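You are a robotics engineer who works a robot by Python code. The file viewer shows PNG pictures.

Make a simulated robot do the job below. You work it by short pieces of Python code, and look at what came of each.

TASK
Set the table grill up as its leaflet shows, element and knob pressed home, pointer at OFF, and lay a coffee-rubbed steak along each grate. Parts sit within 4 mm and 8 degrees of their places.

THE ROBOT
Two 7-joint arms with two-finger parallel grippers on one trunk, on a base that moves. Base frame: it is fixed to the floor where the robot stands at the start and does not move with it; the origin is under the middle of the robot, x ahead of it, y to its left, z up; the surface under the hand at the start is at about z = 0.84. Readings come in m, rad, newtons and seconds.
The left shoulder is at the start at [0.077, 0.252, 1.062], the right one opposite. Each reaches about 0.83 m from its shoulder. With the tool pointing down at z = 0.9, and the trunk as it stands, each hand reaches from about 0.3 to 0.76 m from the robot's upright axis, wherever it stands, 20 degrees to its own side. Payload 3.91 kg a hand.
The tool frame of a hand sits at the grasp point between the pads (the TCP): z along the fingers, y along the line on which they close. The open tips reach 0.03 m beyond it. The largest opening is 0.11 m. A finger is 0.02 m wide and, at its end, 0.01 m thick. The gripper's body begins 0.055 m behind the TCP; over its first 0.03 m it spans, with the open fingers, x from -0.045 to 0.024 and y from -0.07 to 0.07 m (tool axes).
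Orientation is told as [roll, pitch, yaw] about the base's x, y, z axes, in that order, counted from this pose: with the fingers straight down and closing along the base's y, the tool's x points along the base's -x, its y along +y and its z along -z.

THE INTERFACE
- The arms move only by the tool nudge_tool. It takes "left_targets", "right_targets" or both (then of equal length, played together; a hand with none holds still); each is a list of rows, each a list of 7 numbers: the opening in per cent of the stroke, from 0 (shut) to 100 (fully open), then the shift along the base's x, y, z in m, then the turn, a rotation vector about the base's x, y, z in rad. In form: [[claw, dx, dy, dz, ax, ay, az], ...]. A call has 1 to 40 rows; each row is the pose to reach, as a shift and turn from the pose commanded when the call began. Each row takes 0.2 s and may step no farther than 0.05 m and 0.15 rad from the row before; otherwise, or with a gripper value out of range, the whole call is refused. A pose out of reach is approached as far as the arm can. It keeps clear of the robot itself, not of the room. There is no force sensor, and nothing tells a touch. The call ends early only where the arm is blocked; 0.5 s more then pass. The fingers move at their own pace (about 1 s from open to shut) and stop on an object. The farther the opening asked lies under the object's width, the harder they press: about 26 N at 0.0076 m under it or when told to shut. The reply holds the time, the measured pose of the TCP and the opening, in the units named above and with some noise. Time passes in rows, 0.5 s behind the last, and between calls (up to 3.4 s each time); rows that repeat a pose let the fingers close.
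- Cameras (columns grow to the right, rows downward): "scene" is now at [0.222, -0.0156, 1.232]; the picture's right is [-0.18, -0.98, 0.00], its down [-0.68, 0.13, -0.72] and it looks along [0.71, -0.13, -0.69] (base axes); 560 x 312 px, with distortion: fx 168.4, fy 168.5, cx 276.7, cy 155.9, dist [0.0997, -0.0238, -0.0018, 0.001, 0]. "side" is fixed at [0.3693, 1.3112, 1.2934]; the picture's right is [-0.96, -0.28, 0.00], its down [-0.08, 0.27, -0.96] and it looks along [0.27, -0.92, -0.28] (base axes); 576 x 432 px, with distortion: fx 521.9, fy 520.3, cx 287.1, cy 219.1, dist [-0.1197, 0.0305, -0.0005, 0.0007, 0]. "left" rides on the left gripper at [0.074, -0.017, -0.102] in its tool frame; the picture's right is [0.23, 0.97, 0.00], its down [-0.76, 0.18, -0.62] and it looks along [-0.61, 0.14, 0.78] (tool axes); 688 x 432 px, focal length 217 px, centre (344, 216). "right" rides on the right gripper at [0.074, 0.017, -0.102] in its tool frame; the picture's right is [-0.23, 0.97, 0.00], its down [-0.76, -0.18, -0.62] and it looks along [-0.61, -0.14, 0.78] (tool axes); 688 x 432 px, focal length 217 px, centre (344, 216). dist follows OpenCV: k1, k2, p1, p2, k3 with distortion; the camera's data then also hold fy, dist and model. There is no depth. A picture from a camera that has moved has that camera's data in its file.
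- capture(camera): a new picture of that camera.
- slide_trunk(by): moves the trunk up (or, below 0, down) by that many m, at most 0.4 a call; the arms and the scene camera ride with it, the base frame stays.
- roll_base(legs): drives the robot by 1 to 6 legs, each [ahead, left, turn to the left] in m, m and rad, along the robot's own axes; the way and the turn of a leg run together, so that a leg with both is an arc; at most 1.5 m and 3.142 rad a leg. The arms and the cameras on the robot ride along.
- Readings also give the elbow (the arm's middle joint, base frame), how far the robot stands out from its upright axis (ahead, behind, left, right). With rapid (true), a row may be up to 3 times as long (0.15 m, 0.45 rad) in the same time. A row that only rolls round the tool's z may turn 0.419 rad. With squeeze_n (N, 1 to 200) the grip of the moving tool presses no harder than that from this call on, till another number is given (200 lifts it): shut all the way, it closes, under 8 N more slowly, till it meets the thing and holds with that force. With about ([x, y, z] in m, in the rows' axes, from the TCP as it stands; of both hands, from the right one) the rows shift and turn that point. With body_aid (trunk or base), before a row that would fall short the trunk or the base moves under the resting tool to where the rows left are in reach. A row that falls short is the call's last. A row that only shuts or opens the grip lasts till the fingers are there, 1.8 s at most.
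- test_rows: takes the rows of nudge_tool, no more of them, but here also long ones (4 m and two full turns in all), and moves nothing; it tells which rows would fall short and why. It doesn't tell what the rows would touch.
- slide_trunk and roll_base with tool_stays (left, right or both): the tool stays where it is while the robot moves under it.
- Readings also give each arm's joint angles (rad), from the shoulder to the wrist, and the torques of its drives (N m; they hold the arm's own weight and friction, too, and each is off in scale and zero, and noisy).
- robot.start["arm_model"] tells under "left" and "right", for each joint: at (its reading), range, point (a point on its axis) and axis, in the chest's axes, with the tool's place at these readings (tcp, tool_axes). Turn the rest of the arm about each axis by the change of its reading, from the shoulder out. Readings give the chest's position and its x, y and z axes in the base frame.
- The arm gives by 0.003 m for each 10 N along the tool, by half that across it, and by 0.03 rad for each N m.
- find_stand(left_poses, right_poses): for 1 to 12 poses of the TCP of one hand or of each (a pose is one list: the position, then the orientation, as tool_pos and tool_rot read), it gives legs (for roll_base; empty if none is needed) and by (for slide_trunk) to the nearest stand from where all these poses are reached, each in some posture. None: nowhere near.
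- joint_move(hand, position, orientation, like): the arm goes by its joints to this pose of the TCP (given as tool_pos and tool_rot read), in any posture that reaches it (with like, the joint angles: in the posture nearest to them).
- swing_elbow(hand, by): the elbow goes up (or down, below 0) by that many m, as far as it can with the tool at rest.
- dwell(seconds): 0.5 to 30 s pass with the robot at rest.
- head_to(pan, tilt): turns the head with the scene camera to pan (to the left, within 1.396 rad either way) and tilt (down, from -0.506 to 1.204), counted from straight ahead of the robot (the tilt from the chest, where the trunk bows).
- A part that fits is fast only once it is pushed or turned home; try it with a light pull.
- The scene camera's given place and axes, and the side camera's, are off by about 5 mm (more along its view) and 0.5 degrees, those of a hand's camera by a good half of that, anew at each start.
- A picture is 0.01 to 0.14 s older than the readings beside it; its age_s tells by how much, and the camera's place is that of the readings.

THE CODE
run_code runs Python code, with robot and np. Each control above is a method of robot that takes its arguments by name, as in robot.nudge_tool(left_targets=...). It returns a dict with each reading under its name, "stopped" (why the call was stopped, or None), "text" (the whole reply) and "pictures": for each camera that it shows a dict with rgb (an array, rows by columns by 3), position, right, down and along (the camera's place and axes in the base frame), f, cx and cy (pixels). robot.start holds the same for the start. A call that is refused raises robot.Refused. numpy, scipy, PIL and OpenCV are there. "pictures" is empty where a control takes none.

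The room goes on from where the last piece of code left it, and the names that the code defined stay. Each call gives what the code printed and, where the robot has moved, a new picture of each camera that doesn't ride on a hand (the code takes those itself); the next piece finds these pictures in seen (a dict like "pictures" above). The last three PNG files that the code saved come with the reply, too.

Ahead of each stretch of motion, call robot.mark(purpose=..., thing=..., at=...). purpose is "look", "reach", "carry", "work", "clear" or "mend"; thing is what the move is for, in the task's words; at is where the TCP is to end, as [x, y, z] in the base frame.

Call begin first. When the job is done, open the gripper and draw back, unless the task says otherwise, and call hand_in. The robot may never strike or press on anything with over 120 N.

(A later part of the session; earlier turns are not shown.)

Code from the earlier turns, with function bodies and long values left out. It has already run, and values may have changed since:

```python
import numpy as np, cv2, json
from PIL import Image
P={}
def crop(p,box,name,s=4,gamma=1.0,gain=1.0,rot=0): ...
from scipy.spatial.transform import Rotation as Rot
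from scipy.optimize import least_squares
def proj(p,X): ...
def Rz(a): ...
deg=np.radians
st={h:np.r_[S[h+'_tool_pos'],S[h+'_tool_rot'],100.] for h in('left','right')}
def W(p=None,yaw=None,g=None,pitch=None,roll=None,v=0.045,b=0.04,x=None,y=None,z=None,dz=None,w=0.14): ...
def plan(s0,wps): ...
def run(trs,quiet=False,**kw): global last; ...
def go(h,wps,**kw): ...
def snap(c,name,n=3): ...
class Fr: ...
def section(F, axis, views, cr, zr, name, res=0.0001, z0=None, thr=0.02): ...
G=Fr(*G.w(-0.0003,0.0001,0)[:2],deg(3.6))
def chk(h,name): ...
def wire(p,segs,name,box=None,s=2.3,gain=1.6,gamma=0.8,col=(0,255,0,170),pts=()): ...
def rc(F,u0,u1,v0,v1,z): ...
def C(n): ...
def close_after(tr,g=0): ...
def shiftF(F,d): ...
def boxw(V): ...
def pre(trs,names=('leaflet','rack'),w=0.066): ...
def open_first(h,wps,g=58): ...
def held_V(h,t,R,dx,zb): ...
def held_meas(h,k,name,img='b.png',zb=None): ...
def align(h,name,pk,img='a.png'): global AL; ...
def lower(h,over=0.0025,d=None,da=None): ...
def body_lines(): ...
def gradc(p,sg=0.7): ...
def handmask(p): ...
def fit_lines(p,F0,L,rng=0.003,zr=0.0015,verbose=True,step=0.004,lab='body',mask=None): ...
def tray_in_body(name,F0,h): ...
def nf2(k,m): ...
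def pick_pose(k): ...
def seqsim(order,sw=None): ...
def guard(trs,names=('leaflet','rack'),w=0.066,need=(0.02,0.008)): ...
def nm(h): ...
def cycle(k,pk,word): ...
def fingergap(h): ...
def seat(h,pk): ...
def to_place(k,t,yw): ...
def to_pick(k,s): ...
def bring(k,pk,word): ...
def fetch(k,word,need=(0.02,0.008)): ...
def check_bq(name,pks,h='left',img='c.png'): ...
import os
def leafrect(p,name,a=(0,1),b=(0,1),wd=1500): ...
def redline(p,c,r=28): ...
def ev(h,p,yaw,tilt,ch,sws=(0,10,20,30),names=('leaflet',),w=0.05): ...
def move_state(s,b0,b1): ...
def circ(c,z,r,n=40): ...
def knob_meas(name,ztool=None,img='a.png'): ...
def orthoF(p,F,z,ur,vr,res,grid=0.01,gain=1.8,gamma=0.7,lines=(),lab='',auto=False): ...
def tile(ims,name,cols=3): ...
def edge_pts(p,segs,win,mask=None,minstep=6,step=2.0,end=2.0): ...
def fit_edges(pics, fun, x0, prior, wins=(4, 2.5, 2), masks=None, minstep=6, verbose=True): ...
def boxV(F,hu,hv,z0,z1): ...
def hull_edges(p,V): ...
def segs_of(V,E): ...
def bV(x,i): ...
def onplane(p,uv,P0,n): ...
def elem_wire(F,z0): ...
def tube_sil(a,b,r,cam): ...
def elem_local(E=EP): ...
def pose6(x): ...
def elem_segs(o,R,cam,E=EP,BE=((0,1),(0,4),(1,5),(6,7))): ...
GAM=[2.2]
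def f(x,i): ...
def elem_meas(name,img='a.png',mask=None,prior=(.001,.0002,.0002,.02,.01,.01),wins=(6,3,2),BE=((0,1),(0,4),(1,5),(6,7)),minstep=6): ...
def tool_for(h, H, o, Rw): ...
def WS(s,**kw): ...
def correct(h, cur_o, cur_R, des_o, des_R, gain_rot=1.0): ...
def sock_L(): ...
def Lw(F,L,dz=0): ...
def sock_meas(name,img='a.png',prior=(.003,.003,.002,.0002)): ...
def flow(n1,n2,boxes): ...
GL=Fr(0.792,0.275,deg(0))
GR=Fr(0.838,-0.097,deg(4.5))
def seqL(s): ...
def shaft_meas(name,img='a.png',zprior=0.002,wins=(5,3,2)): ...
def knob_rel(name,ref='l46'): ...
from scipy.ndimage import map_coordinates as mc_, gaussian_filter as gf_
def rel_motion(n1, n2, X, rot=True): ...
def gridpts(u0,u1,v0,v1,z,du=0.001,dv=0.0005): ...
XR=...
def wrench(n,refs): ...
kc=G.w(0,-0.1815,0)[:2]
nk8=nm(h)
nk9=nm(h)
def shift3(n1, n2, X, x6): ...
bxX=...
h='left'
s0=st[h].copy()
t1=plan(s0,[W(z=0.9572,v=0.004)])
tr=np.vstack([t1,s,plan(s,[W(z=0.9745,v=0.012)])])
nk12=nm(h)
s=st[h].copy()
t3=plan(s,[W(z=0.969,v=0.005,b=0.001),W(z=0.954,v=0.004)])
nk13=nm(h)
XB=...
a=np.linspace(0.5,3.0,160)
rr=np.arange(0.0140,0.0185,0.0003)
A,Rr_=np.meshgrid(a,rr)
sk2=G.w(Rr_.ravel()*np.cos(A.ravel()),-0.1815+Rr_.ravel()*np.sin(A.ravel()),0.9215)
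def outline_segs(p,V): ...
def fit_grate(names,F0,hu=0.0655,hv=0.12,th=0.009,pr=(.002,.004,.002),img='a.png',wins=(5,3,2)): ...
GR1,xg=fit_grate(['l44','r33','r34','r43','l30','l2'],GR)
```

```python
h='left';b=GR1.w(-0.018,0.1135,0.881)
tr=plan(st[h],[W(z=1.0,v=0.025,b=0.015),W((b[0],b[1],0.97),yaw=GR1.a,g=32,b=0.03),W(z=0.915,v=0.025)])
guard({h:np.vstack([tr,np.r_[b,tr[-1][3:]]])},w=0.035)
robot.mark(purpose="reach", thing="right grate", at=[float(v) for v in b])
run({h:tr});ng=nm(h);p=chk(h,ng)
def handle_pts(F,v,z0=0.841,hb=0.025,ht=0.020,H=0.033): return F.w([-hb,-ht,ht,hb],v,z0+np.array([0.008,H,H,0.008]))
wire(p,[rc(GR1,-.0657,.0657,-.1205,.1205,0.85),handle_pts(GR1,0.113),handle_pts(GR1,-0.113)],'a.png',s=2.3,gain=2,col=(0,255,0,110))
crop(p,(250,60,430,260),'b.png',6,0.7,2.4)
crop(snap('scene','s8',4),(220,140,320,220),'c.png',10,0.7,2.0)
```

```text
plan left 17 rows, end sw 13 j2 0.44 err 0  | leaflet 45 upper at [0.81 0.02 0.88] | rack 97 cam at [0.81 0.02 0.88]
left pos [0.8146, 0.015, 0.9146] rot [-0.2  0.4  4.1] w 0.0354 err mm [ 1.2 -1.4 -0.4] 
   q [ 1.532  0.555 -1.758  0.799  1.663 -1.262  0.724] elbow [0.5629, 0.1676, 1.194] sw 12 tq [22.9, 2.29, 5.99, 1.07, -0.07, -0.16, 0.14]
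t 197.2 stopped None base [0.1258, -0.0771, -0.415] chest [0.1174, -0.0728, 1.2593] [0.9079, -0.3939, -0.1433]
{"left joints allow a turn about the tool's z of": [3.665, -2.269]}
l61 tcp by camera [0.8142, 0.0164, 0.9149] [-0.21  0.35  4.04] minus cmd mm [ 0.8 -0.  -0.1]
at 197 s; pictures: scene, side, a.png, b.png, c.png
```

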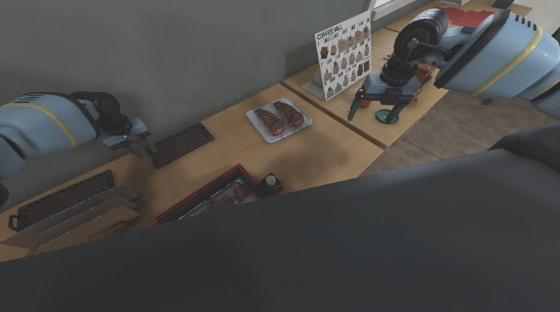

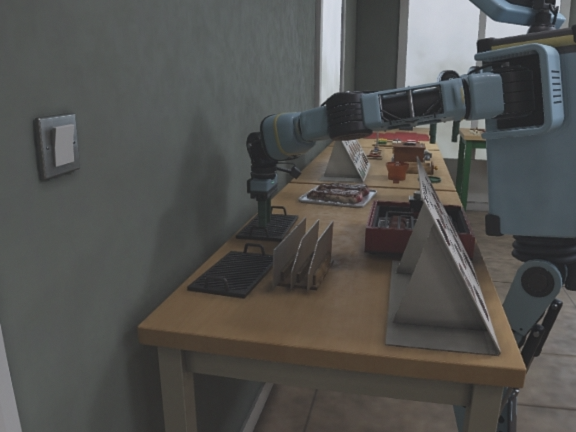

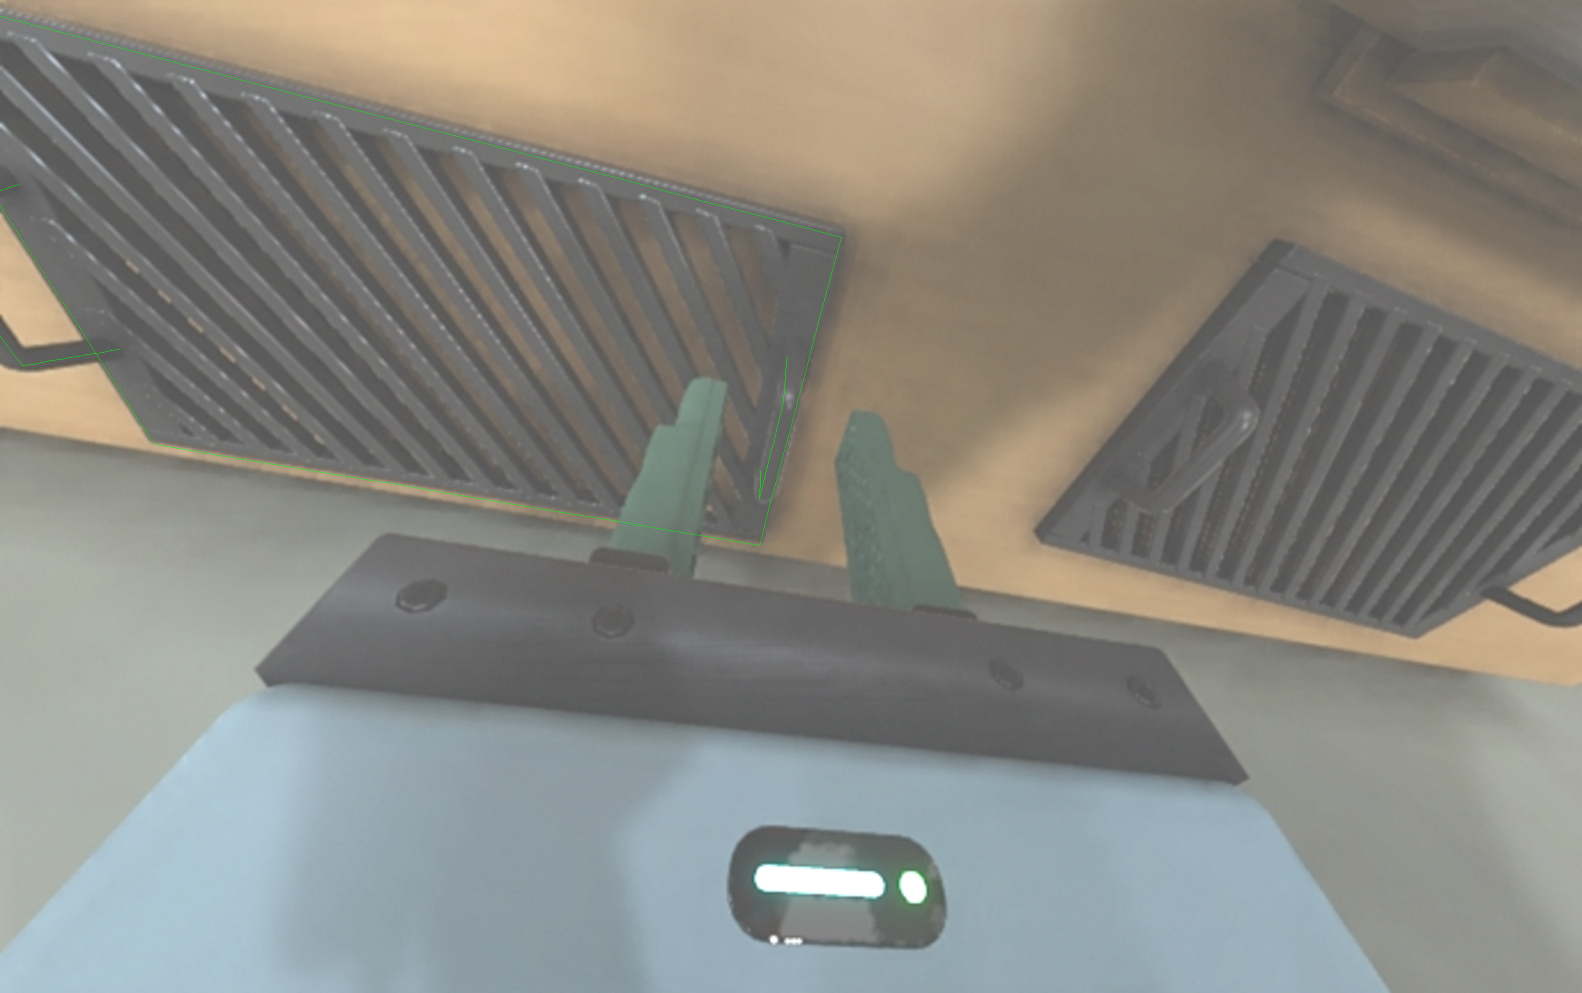

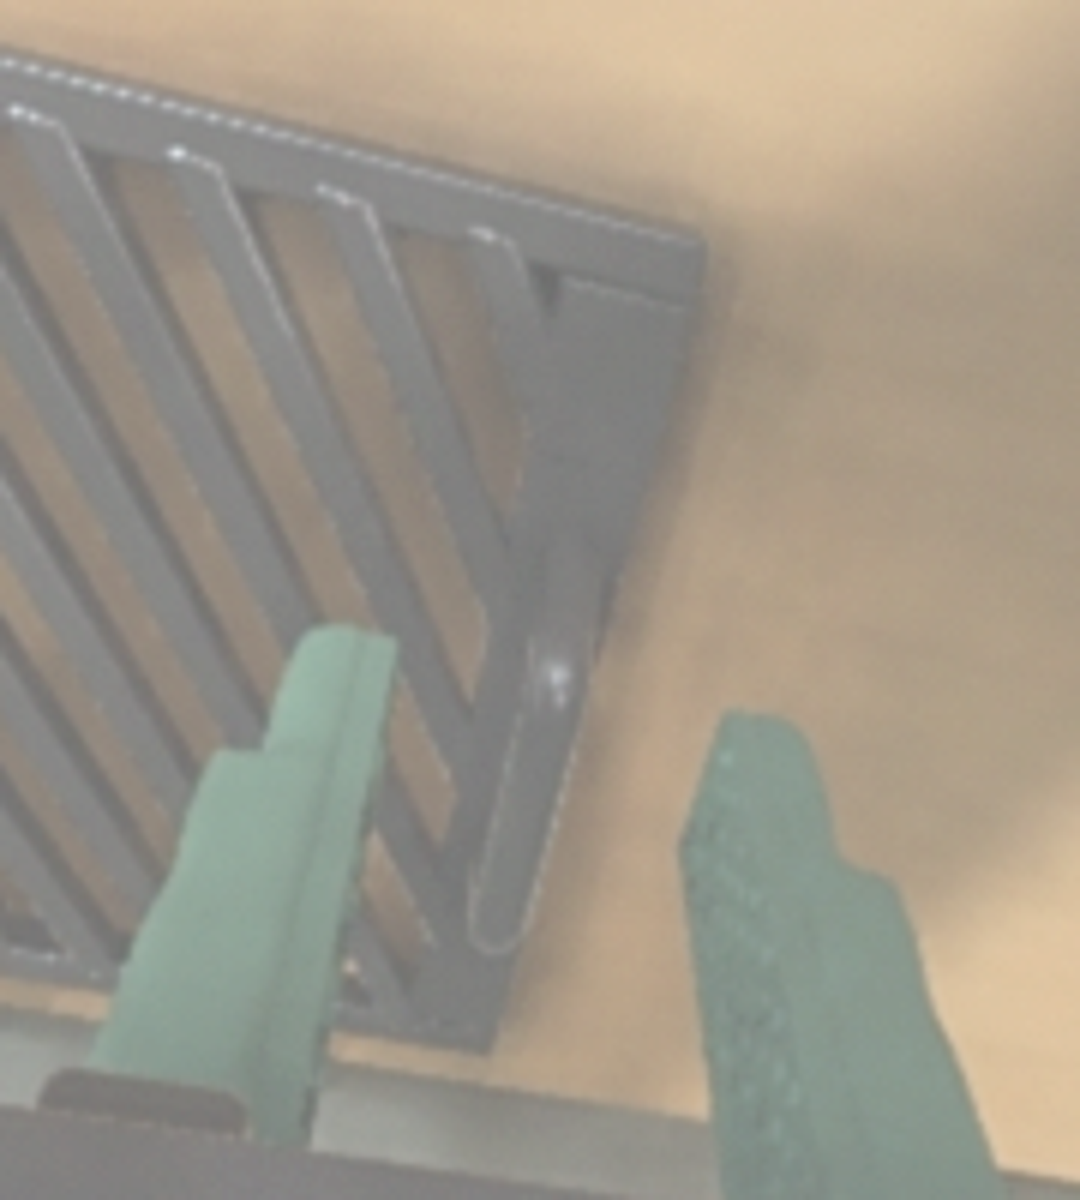

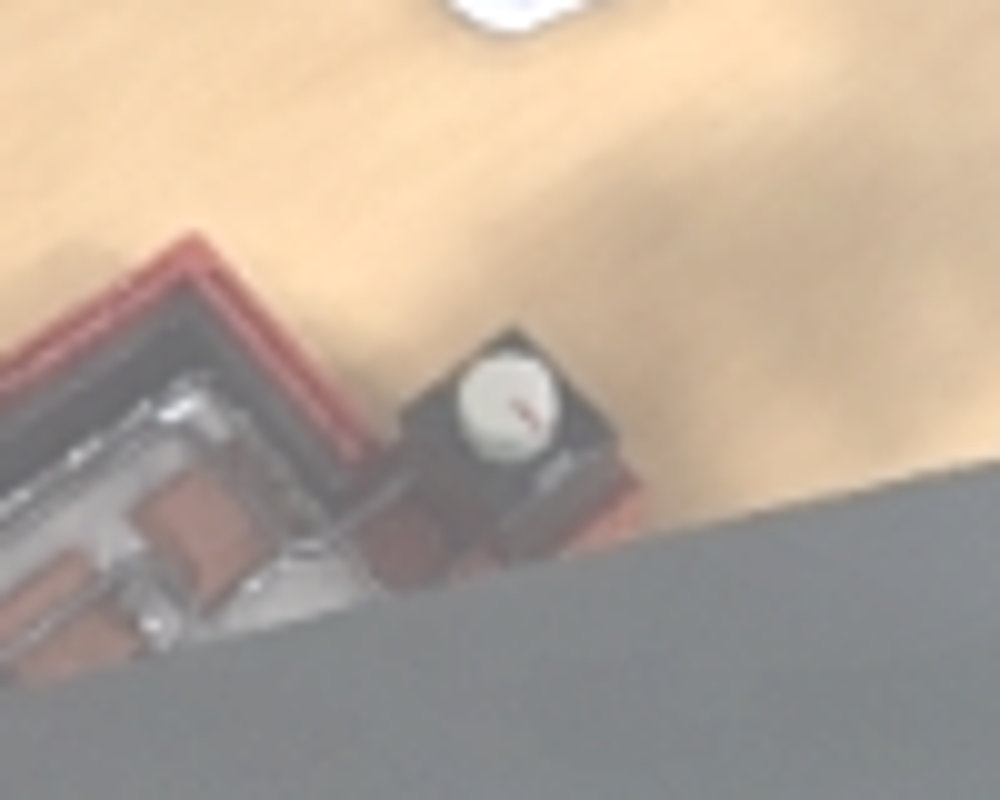

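```python
GAM[0]=1.3
GR2,xg2=fit_grate(['l61','l44','r33','r34','r43'],GR1,0.0657,0.1205,0.009,img='d.png');os.remove('d.png')
orthoF(C('l61'),GR2,0.849,(-0.075,0.075),(-0.135,0.135),0.00017,grid=0.01,gain=2.2).save('a.png')
section(GR2,'u',[('l61',(-0.058,-0.04)),('l61',(0.04,0.058)),('l44',(-0.058,-0.035)),('l30',(-0.058,-0.035))],(0.095,0.135),(0.838,0.86),'b.png',z0=0.849,thr=0.04,res=0.00004)
section(GR2,'u',[('l61',(0.04,0.058)),('l44',(-0.058,-0.035)),('r33',(-0.058,-0.045)),('r34',(-0.058,-0.045)),('r43',(-0.06,-0.04))],(-0.135,-0.095),(0.838,0.86),'c.png',z0=0.849,thr=0.04,res=0.00004)
```

```text
edges [128, 138, 65, 86, 87] res [0.08, 0.12, 0.12, 0.08, 0.27]
  centre 0.8390 -0.0957 yaw 4.10 size [132.1 242.9   8.9]
[[-1.1, -0.0, 0.4], [0.0, 0.0, 0.1], [-0.3, -0.3, -0.2], [0.1, 1.3, 0.0], [1.1, -0.0, -0.6]]
l61 cam (0.0986,1.0178) 123.8(0.07) 127.1(0.11)
l61 cam (0.0986,1.0178) 82.8(0.05) 92.0(0.17) 94.3(0.09) 96.1(0.07) 106.3(0.05) 122.0(0.11) 125.2(0.06) 127.9(0.05)
l44 cam (0.0139,1.2010) 103.2(0.04) 107.2(0.04) 121.8(0.26)
l30 cam (0.1522,1.2011) 78.9(0.04) 88.7(0.04) 98.2(0.04) 122.4(0.15)
l61 cam (0.0986,1.0178) -123.0(0.60) -108.3(0.06) -105.2(0.05) -101.7(0.07) -99.3(0.08) -92.9(0.06) -90.1(0.08) -88.6(0.09) -85.5(0.09) -82.3(0.08) -78.4(0.06)
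l44 cam (0.0139,1.2010) -122.0(0.19) -106.8(0.06)
r33 cam (-0.1153,1.0173) -131.5(0.07) -124.4(0.23) -122.7(0.14) -121.8(0.18) -120.8(0.18) -107.8(0.04) -107.0(0.54) -106.3(1.22) -104.9(0.13) -103.3(0.13) -100.8(0.13) -97.9(0.04) -96.7(0.09) -95.3(0.18) -94.4(5.86)
r34 cam (-0.1116,0.9772) -130.6(0.05) -128.0(0.05) -127.0(0.04) -122.8(0.20) -121.0(0.14) -120.4(0.21) -119.8(0.14) -119.3(0.22) -118.2(0.04) -109.8(0.04) -108.4(0.04) -107.1(0.04) -105.3(0.83) -104.8(1.61) -103.6(0.16) -101.8(0.13) -101.1(0.12) -98.5(0.07) -97.1(0.09) -96.6(0.06) -95.5(0.08) -94.5(4.73)
r43 cam (-0.3135,1.1815) -125.8(0.29) -121.2(0.16) -105.4(0.18) -103.0(0.06) -87.1(0.05) -75.2(0.05)
at 197 s; pictures: a.png, b.png, c.png
```

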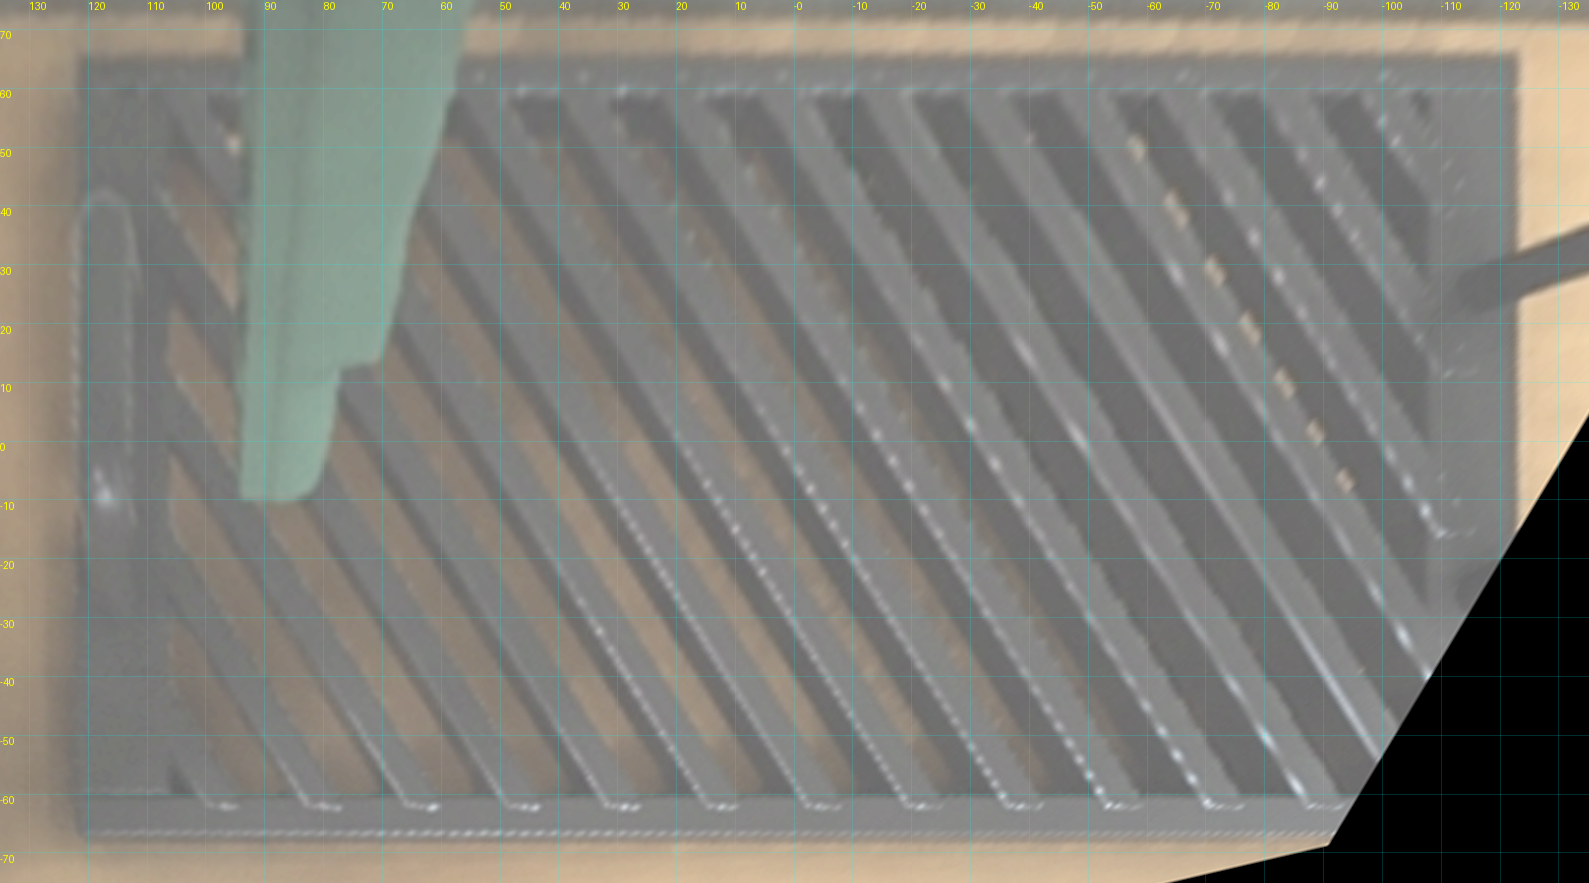

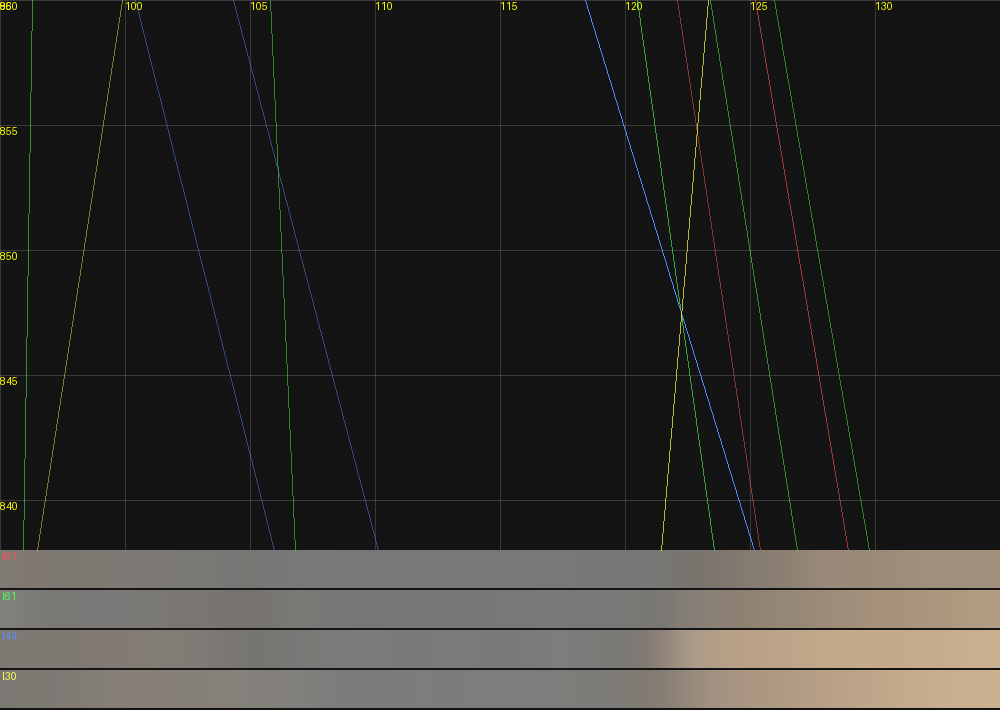

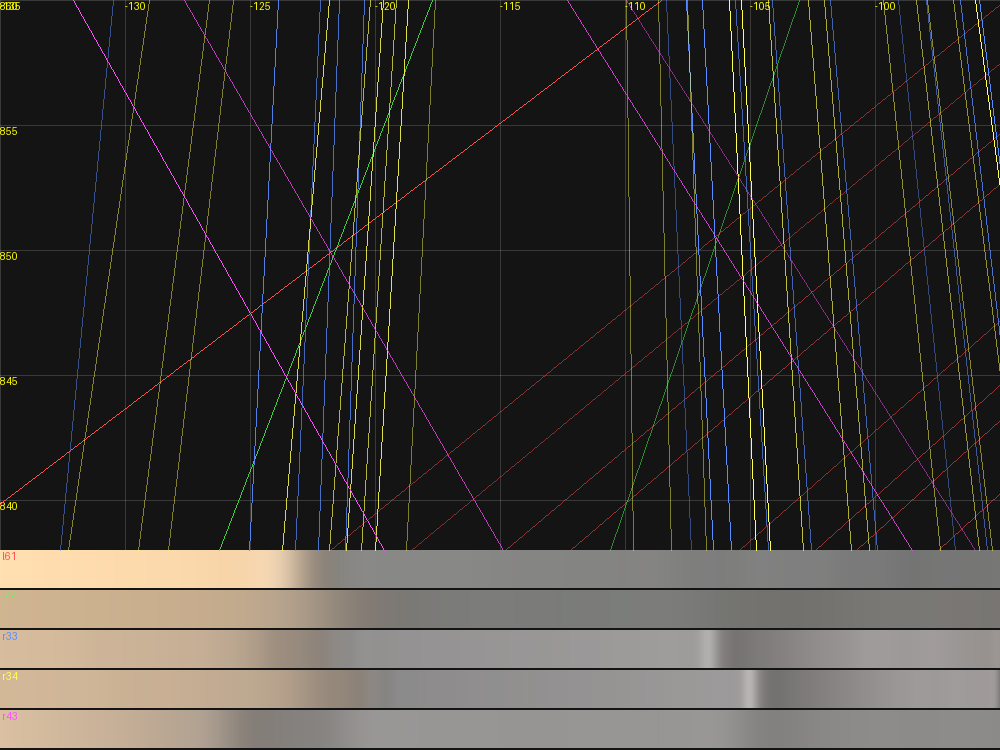

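```python
h='left';b=GR2.w(-0.0185,0.1143,0.8822)+np.array([-0.0016,0,0])
tr=close_after(plan(st[h],[W((b[0],b[1],0.90),yaw=GR2.a,v=0.015,b=0.005),W(b,v=0.015)]))
run({h:tr});ng1=nm(h);p=chk(h,ng1)
robot.mark(purpose="carry", thing="right grate", at=[0.521,-0.133,0.945])
go(h,[W(dz=0.02,v=0.008)]);ng2=nm(h);p2=chk(h,ng2);wrench(ng2,['l61',ng1])
GW=lambda F,z0:[rc(F,-.0657,.0657,-.121,.121,z0+0.0095),handle_pts(F,0.1142,z0),handle_pts(F,-0.1142,z0)]
wire(p,GW(GR2,0.841),'a.png',(0,0,500,300),3.1,gain=2,col=(0,255,0,110));wire(p2,GW(GR2,0.861),'b.png',(0,0,500,300),3.1,gain=2,col=(0,255,0,110))
crop(snap('side','side13',4),(220,170,320,260),'c.png',11,0.7,1.8)
```

```text
left pos [0.8113, 0.017, 0.8814] rot [-0.1  0.3  4. ] w 0.0079 err mm [ 0.5  0.  -0.8] 
   q [ 1.47   0.524 -1.745  0.737  1.653 -1.216  0.695] elbow [0.561, 0.1639, 1.1772] sw 12 tq [22.26, 2.45, 5.62, 0.38, -0.08, -0.29, 0.09]
t 199.1 stopped None base [0.1258, -0.0771, -0.415] chest [0.1174, -0.0728, 1.2593] [0.9079, -0.394, -0.1434]
{"left joints allow a turn about the tool's z of": [3.665, -2.269]}
l62 tcp by camera [0.8099, 0.017, 0.8827] [-0.21  0.35  3.95] minus cmd mm [-0.9  0.1  0.5]
left pos [0.8117, 0.0181, 0.9019] rot [0.3 0.  4.1] w 0.0088 err mm [ 0.9  1.1 -0.3] 
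   q [ 1.52   0.548 -1.791  0.798  1.672 -1.232  0.731] elbow [0.5651, 0.1685, 1.1914] sw 14 tq [25.98, 2.51, 8.38, 0.02, 0.24, 0.16, 0.15]
t 200.5 stopped None base [0.1258, -0.0771, -0.415] chest [0.1175, -0.0724, 1.2596] [0.9081, -0.394, -0.1416]
{"left joints allow a turn about the tool's z of": [3.665, -2.269]}
l63 tcp by camera [0.8116, 0.0181, 0.9029] [0.43 0.03 4.03] minus cmd mm [0.8 1.1 0.7]
l63 hand pushes with N [ 2.  -0.5  5.5] Nm [-0.42  0.26  0.05] res [ 0.45 -0.09 -0.74  0.3   0.02  0.02  0.01]
at 200 s; pictures: scene, side, a.png, b.png, c.png
```

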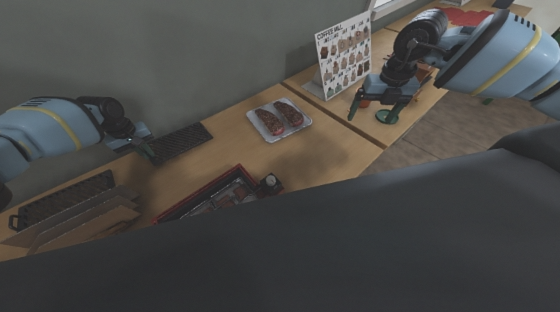

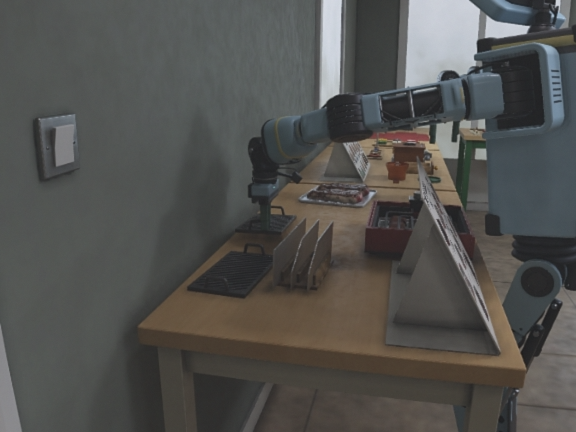

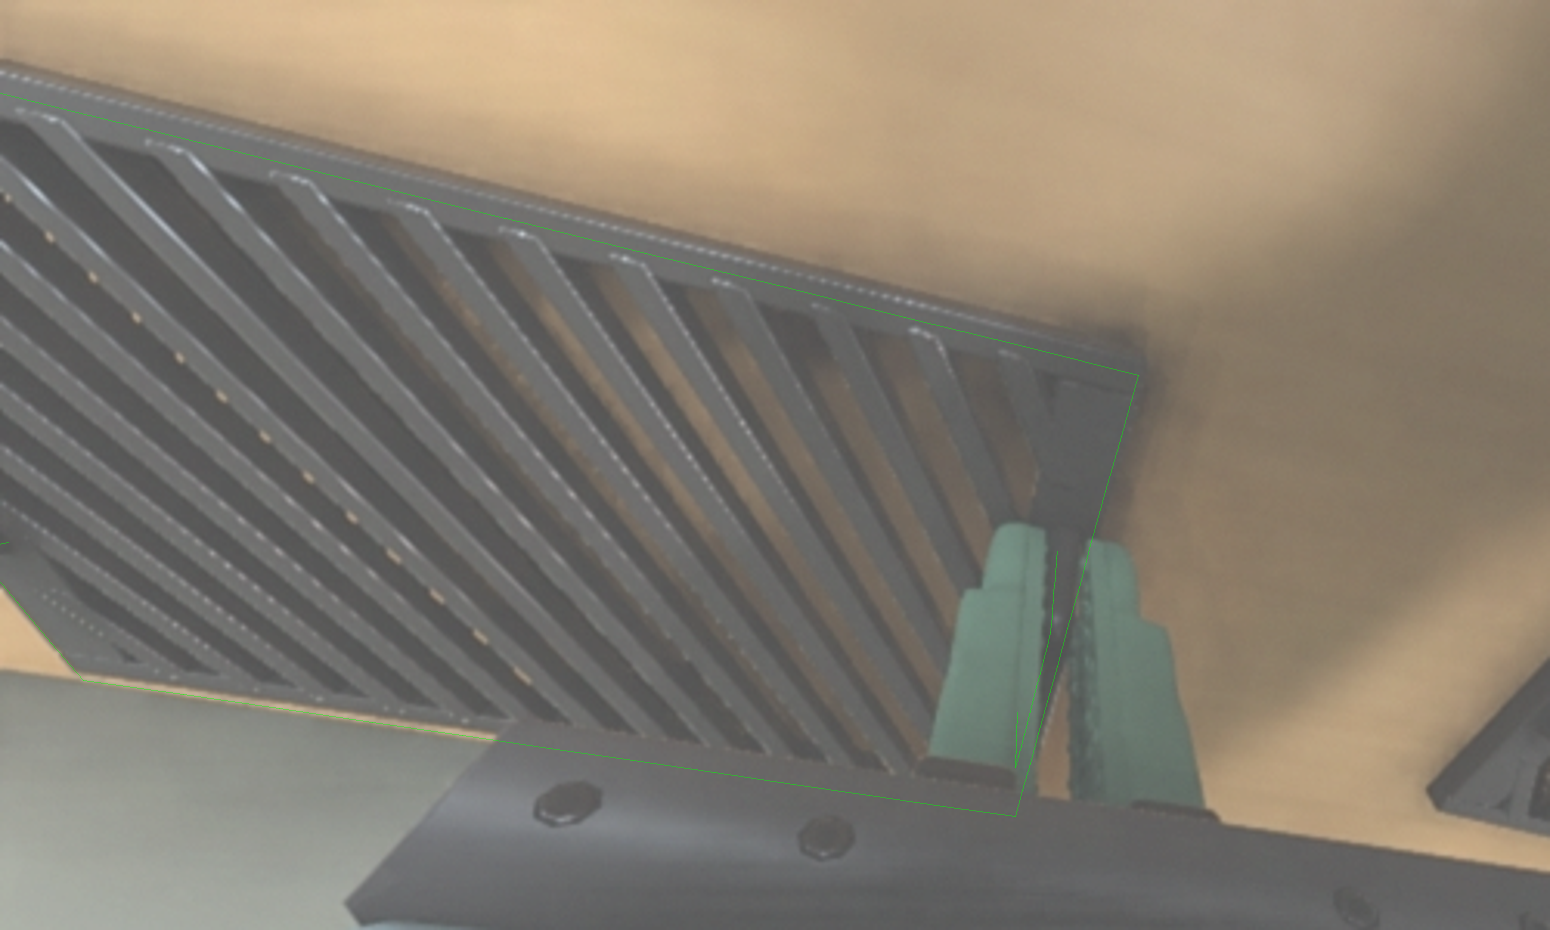

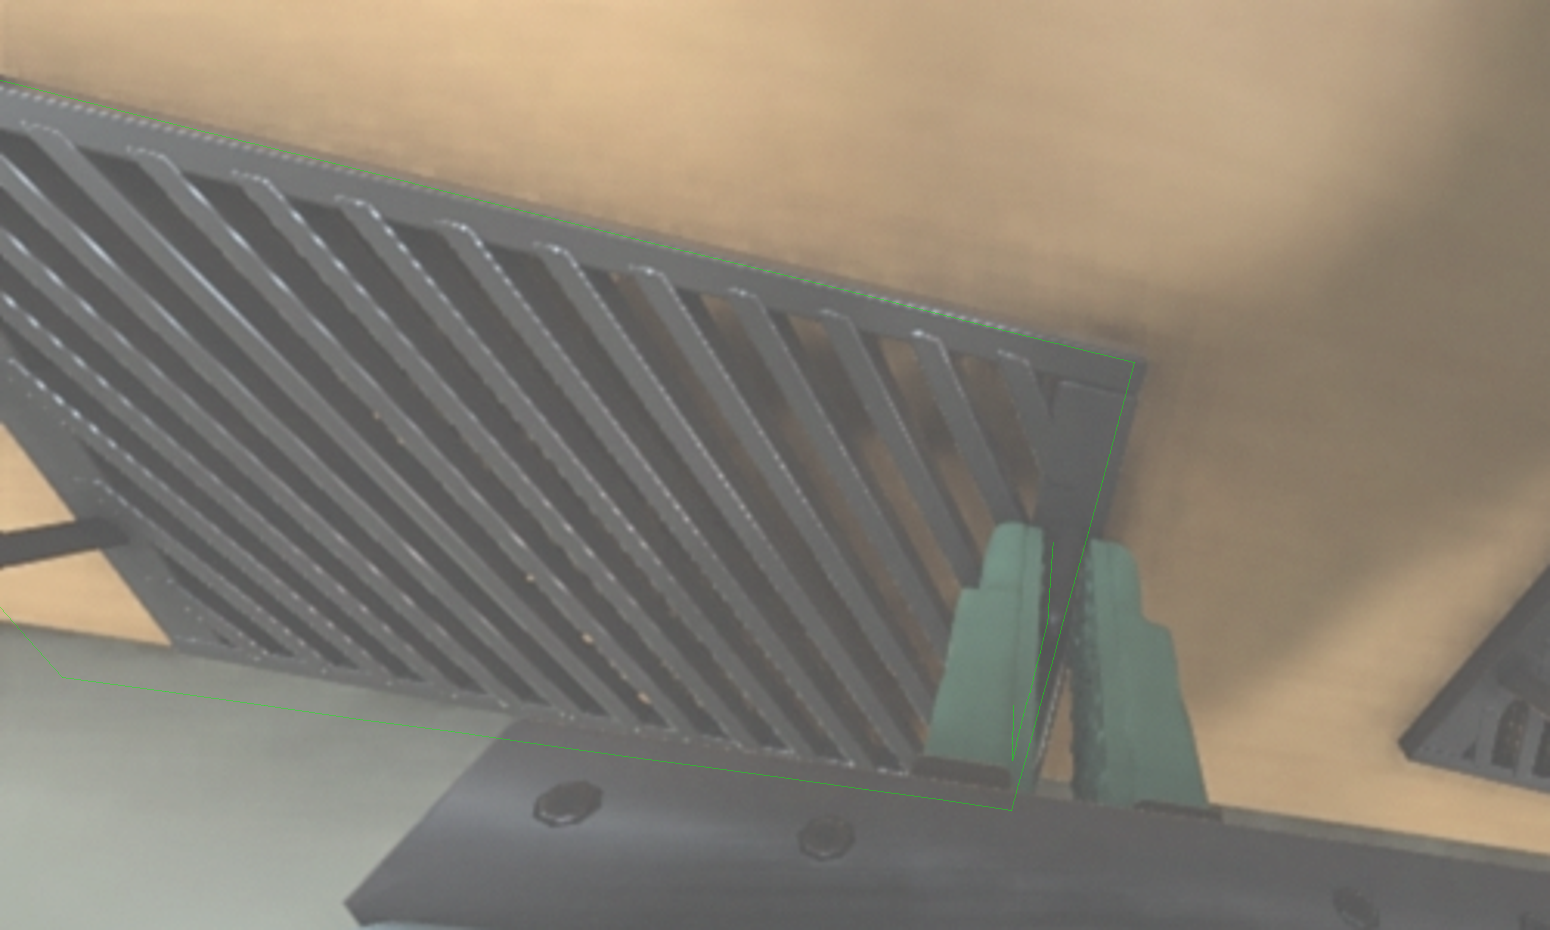

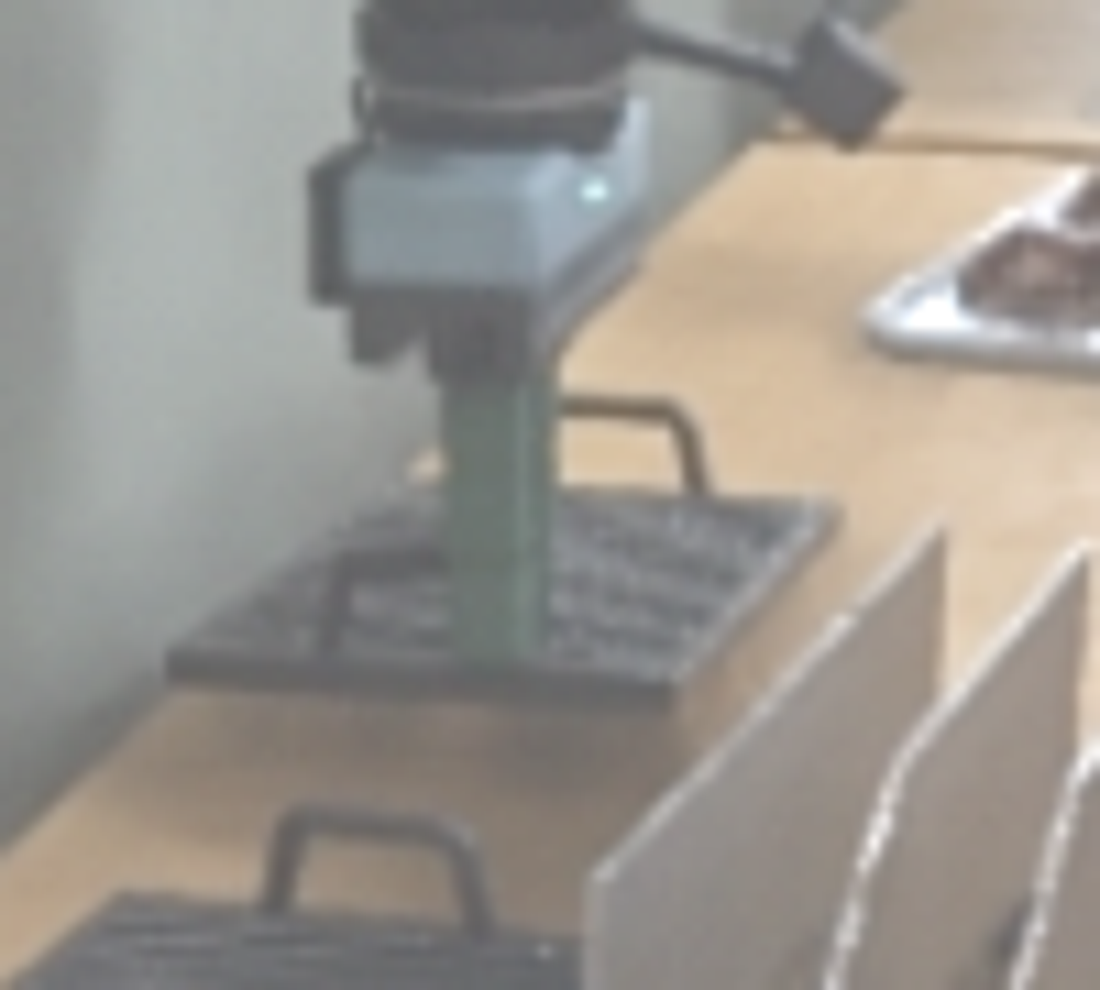

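```python
def grate_pts(step=0.0012):
    U,V=np.meshgrid(np.arange(-0.064,0.064,step),np.arange(-0.119,0.119,step));return np.c_[U.ravel(),V.ravel(),np.full(U.size,0.0095)]
GP=grate_pts()
def grate_segs(cam,o,R,hu=0.0657,hv=0.121,th=0.0092):
    V=o+boxV(Fr(0,0,0),hu,hv,0,th)@R.T;c=R.T@(cam-o)
    E=[(0,1) if c[0]>hu else (4,5),(2,3) if c[0]<-hu else (6,7),(3,0) if c[1]>hv else (7,4),(1,2) if c[1]<-hv else (5,6)]
    S_=segs_of(V,E);out=list(S_[:2])
    for a,b in S_[2:]: out+=[[a,a+(b-a)*0.24],[a+(b-a)*0.76,b]]
    return np.array(out)
def grate_fit(name,o0,R0,prior=(.002,.001,.001,.03,.03,.03),wins=(6,3,2),img='a.png',piv=(-0.018,0.114,0.02),minstep=8,extra=None):
    p=C(name);pv=o0+R0@np.array(piv)
    def ps(x): Rr=R0@Rot.from_rotvec(x[3:6]).as_matrix()@R0.T;return pv+Rr@(o0-pv)+R0@x[:3],Rr@R0
    x=fit_edges([p],lambda x,i:grate_segs(p['position'],*ps(x)),np.zeros(6),prior,wins,[handmask(p)],minstep);o,R=ps(x)
    cs=o+boxV(Fr(0,0,0),0.0657,0.121,0,0.0092)[:4]@R.T
    print('  shift',(x[:3]*1000).round(1),'rpy',Rot.from_matrix(R).as_euler('xyz',degrees=True).round(2),'corner z',(cs[:,2]*1000).round(1))
    if img: wire(p,list(grate_segs(p['position'],o,R))+(extra or []),img,(0,0,500,300),3.1,gain=2,col=(0,255,0,110))
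    return o,R
o1,R1=grate_fit(ng1,np.array([GR2.x-0.0015,GR2.y,0.841]),Rz(GR2.a),(.002,.001,.0001,.001,.001,.01),img=None)
Rg=Rz(GR2.a)@Rot.from_euler('x',4.6,degrees=True).as_matrix();pv=np.array([-0.018,0.114,0.02]);og=o1+R1@pv+[0.001,0.001,0.02]-Rg@pv
o2,R2=grate_fit(ng2,og,Rg,(.002,.001,.0005,.03,.03,.03))
for r_ in(['l61'],[ng1]): wrench(ng2,r_)
print([ (n,P[n]['rd']['left_joint torques']) for n in('l61',ng1,ng2)])
```

```text
edges [104] res [0.1]
  shift [-1.5  1.6  0. ] rpy [-0.39  0.01  3.98] corner z [841.  842.6 842.6 841. ]
  edges [135] res [0.6]
  shift [ 4.2 -0.7 -0.1] rpy [3.59 4.41 4.34] corner z [855.  839.9 850.  865.1]
l63 hand pushes with N [ 2.5 -0.3  5. ] Nm [-0.43  0.39  0.03] res [ 0.45  0.02 -0.72  0.54  0.01  0.03  0.02]
l63 hand pushes with N [ 1.5 -0.8  6.1] Nm [-0.42  0.13  0.07] res [ 0.45 -0.2  -0.76  0.05  0.03  0.01  0.01]
[('l61', [22.9, 2.29, 5.99, 1.07, -0.07, -0.16, 0.14]), ('l62', [22.26, 2.45, 5.62, 0.38, -0.08, -0.29, 0.09]), ('l63', [25.98, 2.51, 8.38, 0.02, 0.24, 0.16, 0.15])]
at 200 s; pictures: a.png
```

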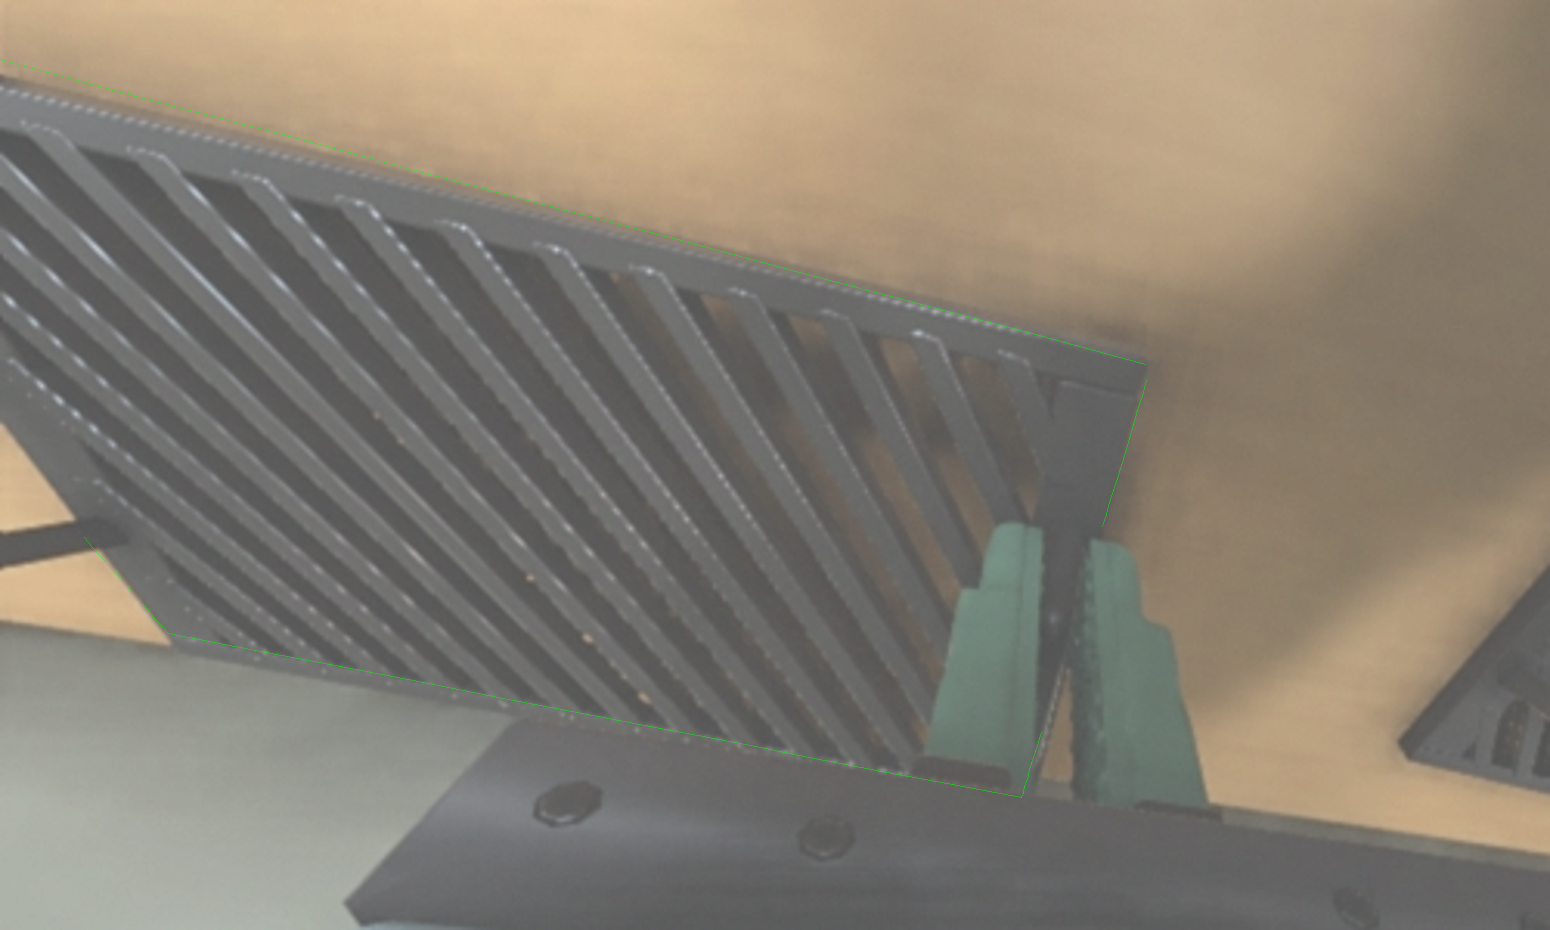

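```python
def hp(n,s1=0.8,s2=6):
    a=np.log(P[n]['rgb'][...,2].astype(float)+10);return gf_(a,s1)-gf_(a,s2)
def align_plane(nref,oref,Rref,name,o0,R0,X=None,piv=(-0.018,0.114,0.02),starts=((0,0),),prior=(.003,.002,.002,.1,.1,.05),verbose=True):
    X=GP if X is None else X;p1=C(nref);p2=C(name);uv=proj(p1,oref+X@Rref.T);m=handmask(p1);ok=np.isfinite(uv).all(1);ok[ok]&=(uv[ok,0]>3)&(uv[ok,0]<684)&(uv[ok,1]>3)&(uv[ok,1]<428);ok[ok]&=m[uv[ok,1].astype(int),uv[ok,0].astype(int)];X=X[ok];uv=uv[ok]
    pv=o0+R0@np.array(piv);m2=handmask(p2).astype(float);best_=None
    def ps(x): Rr=R0@Rot.from_rotvec(x[3:6]).as_matrix()@R0.T;return pv+Rr@(o0-pv)+R0@x[:3],Rr@R0
    for a0,b0 in starts:
        x=np.r_[0,0,0,deg(a0),deg(b0),0]
        for s1 in(1.6,0.8):
            I=mc_(hp(nref,s1),[uv[:,1],uv[:,0]],order=1);B=hp(name,s1);o,R=ps(x);u=proj(p2,o+X@R.T);k=mc_(m2,[u[:,1],u[:,0]],order=0,cval=0)>0
            def res(x): o,R=ps(x);u=proj(p2,o+X[k]@R.T);return np.r_[mc_(B,[u[:,1],u[:,0]],order=1,mode='nearest')-I[k],x/np.array(prior)*0.3]
            s=least_squares(res,x,loss='soft_l1',f_scale=0.03,x_scale=[.001]*3+[.005]*3);x=s.x
        cc=np.corrcoef(s.fun[:-6]+I[k],I[k])[0,1]
        if best_ is None or cc>best_[0]: best_=(cc,x,k.sum())
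    o,R=ps(best_[1]);cs=o+boxV(Fr(0,0,0),0.0657,0.121,0,0.0092)[:4]@R.T
    if verbose: print('  cc %.2f n %d shift'%(best_[0],best_[2]),(best_[1][:3]*1000).round(1),'rpy',Rot.from_matrix(R).as_euler('xyz',degrees=True).round(2),'corner z',(cs[:,2]*1000).round(1))
    return o,R
o1=np.array([GR2.x-0.0026,GR2.y+0.0005,0.8413]);R1=Rz(deg(4.0))
o2,R2=align_plane(ng1,o1,R1,ng2,o1+[0.0017,0.001,0.0202],R1,starts=[(3,0),(4,0),(5,0),(4,2)])
wire(C(ng2),list(grate_segs(C(ng2)['position'],o2,R2)),'a.png',(0,0,500,300),3.1,gain=2,col=(0,255,0,110))
wire(C(ng1),list(grate_segs(C(ng1)['position'],o1,R1)),'b.png',(0,0,500,300),3.1,gain=2,col=(0,255,0,110))
```

```text
cc 0.93 n 16741 shift [ 0.1  1.  -0.1] rpy [4.71 0.09 5.62] corner z [861.9 842.1 842.3 862.1]
at 200 s; pictures: a.png, b.png
```

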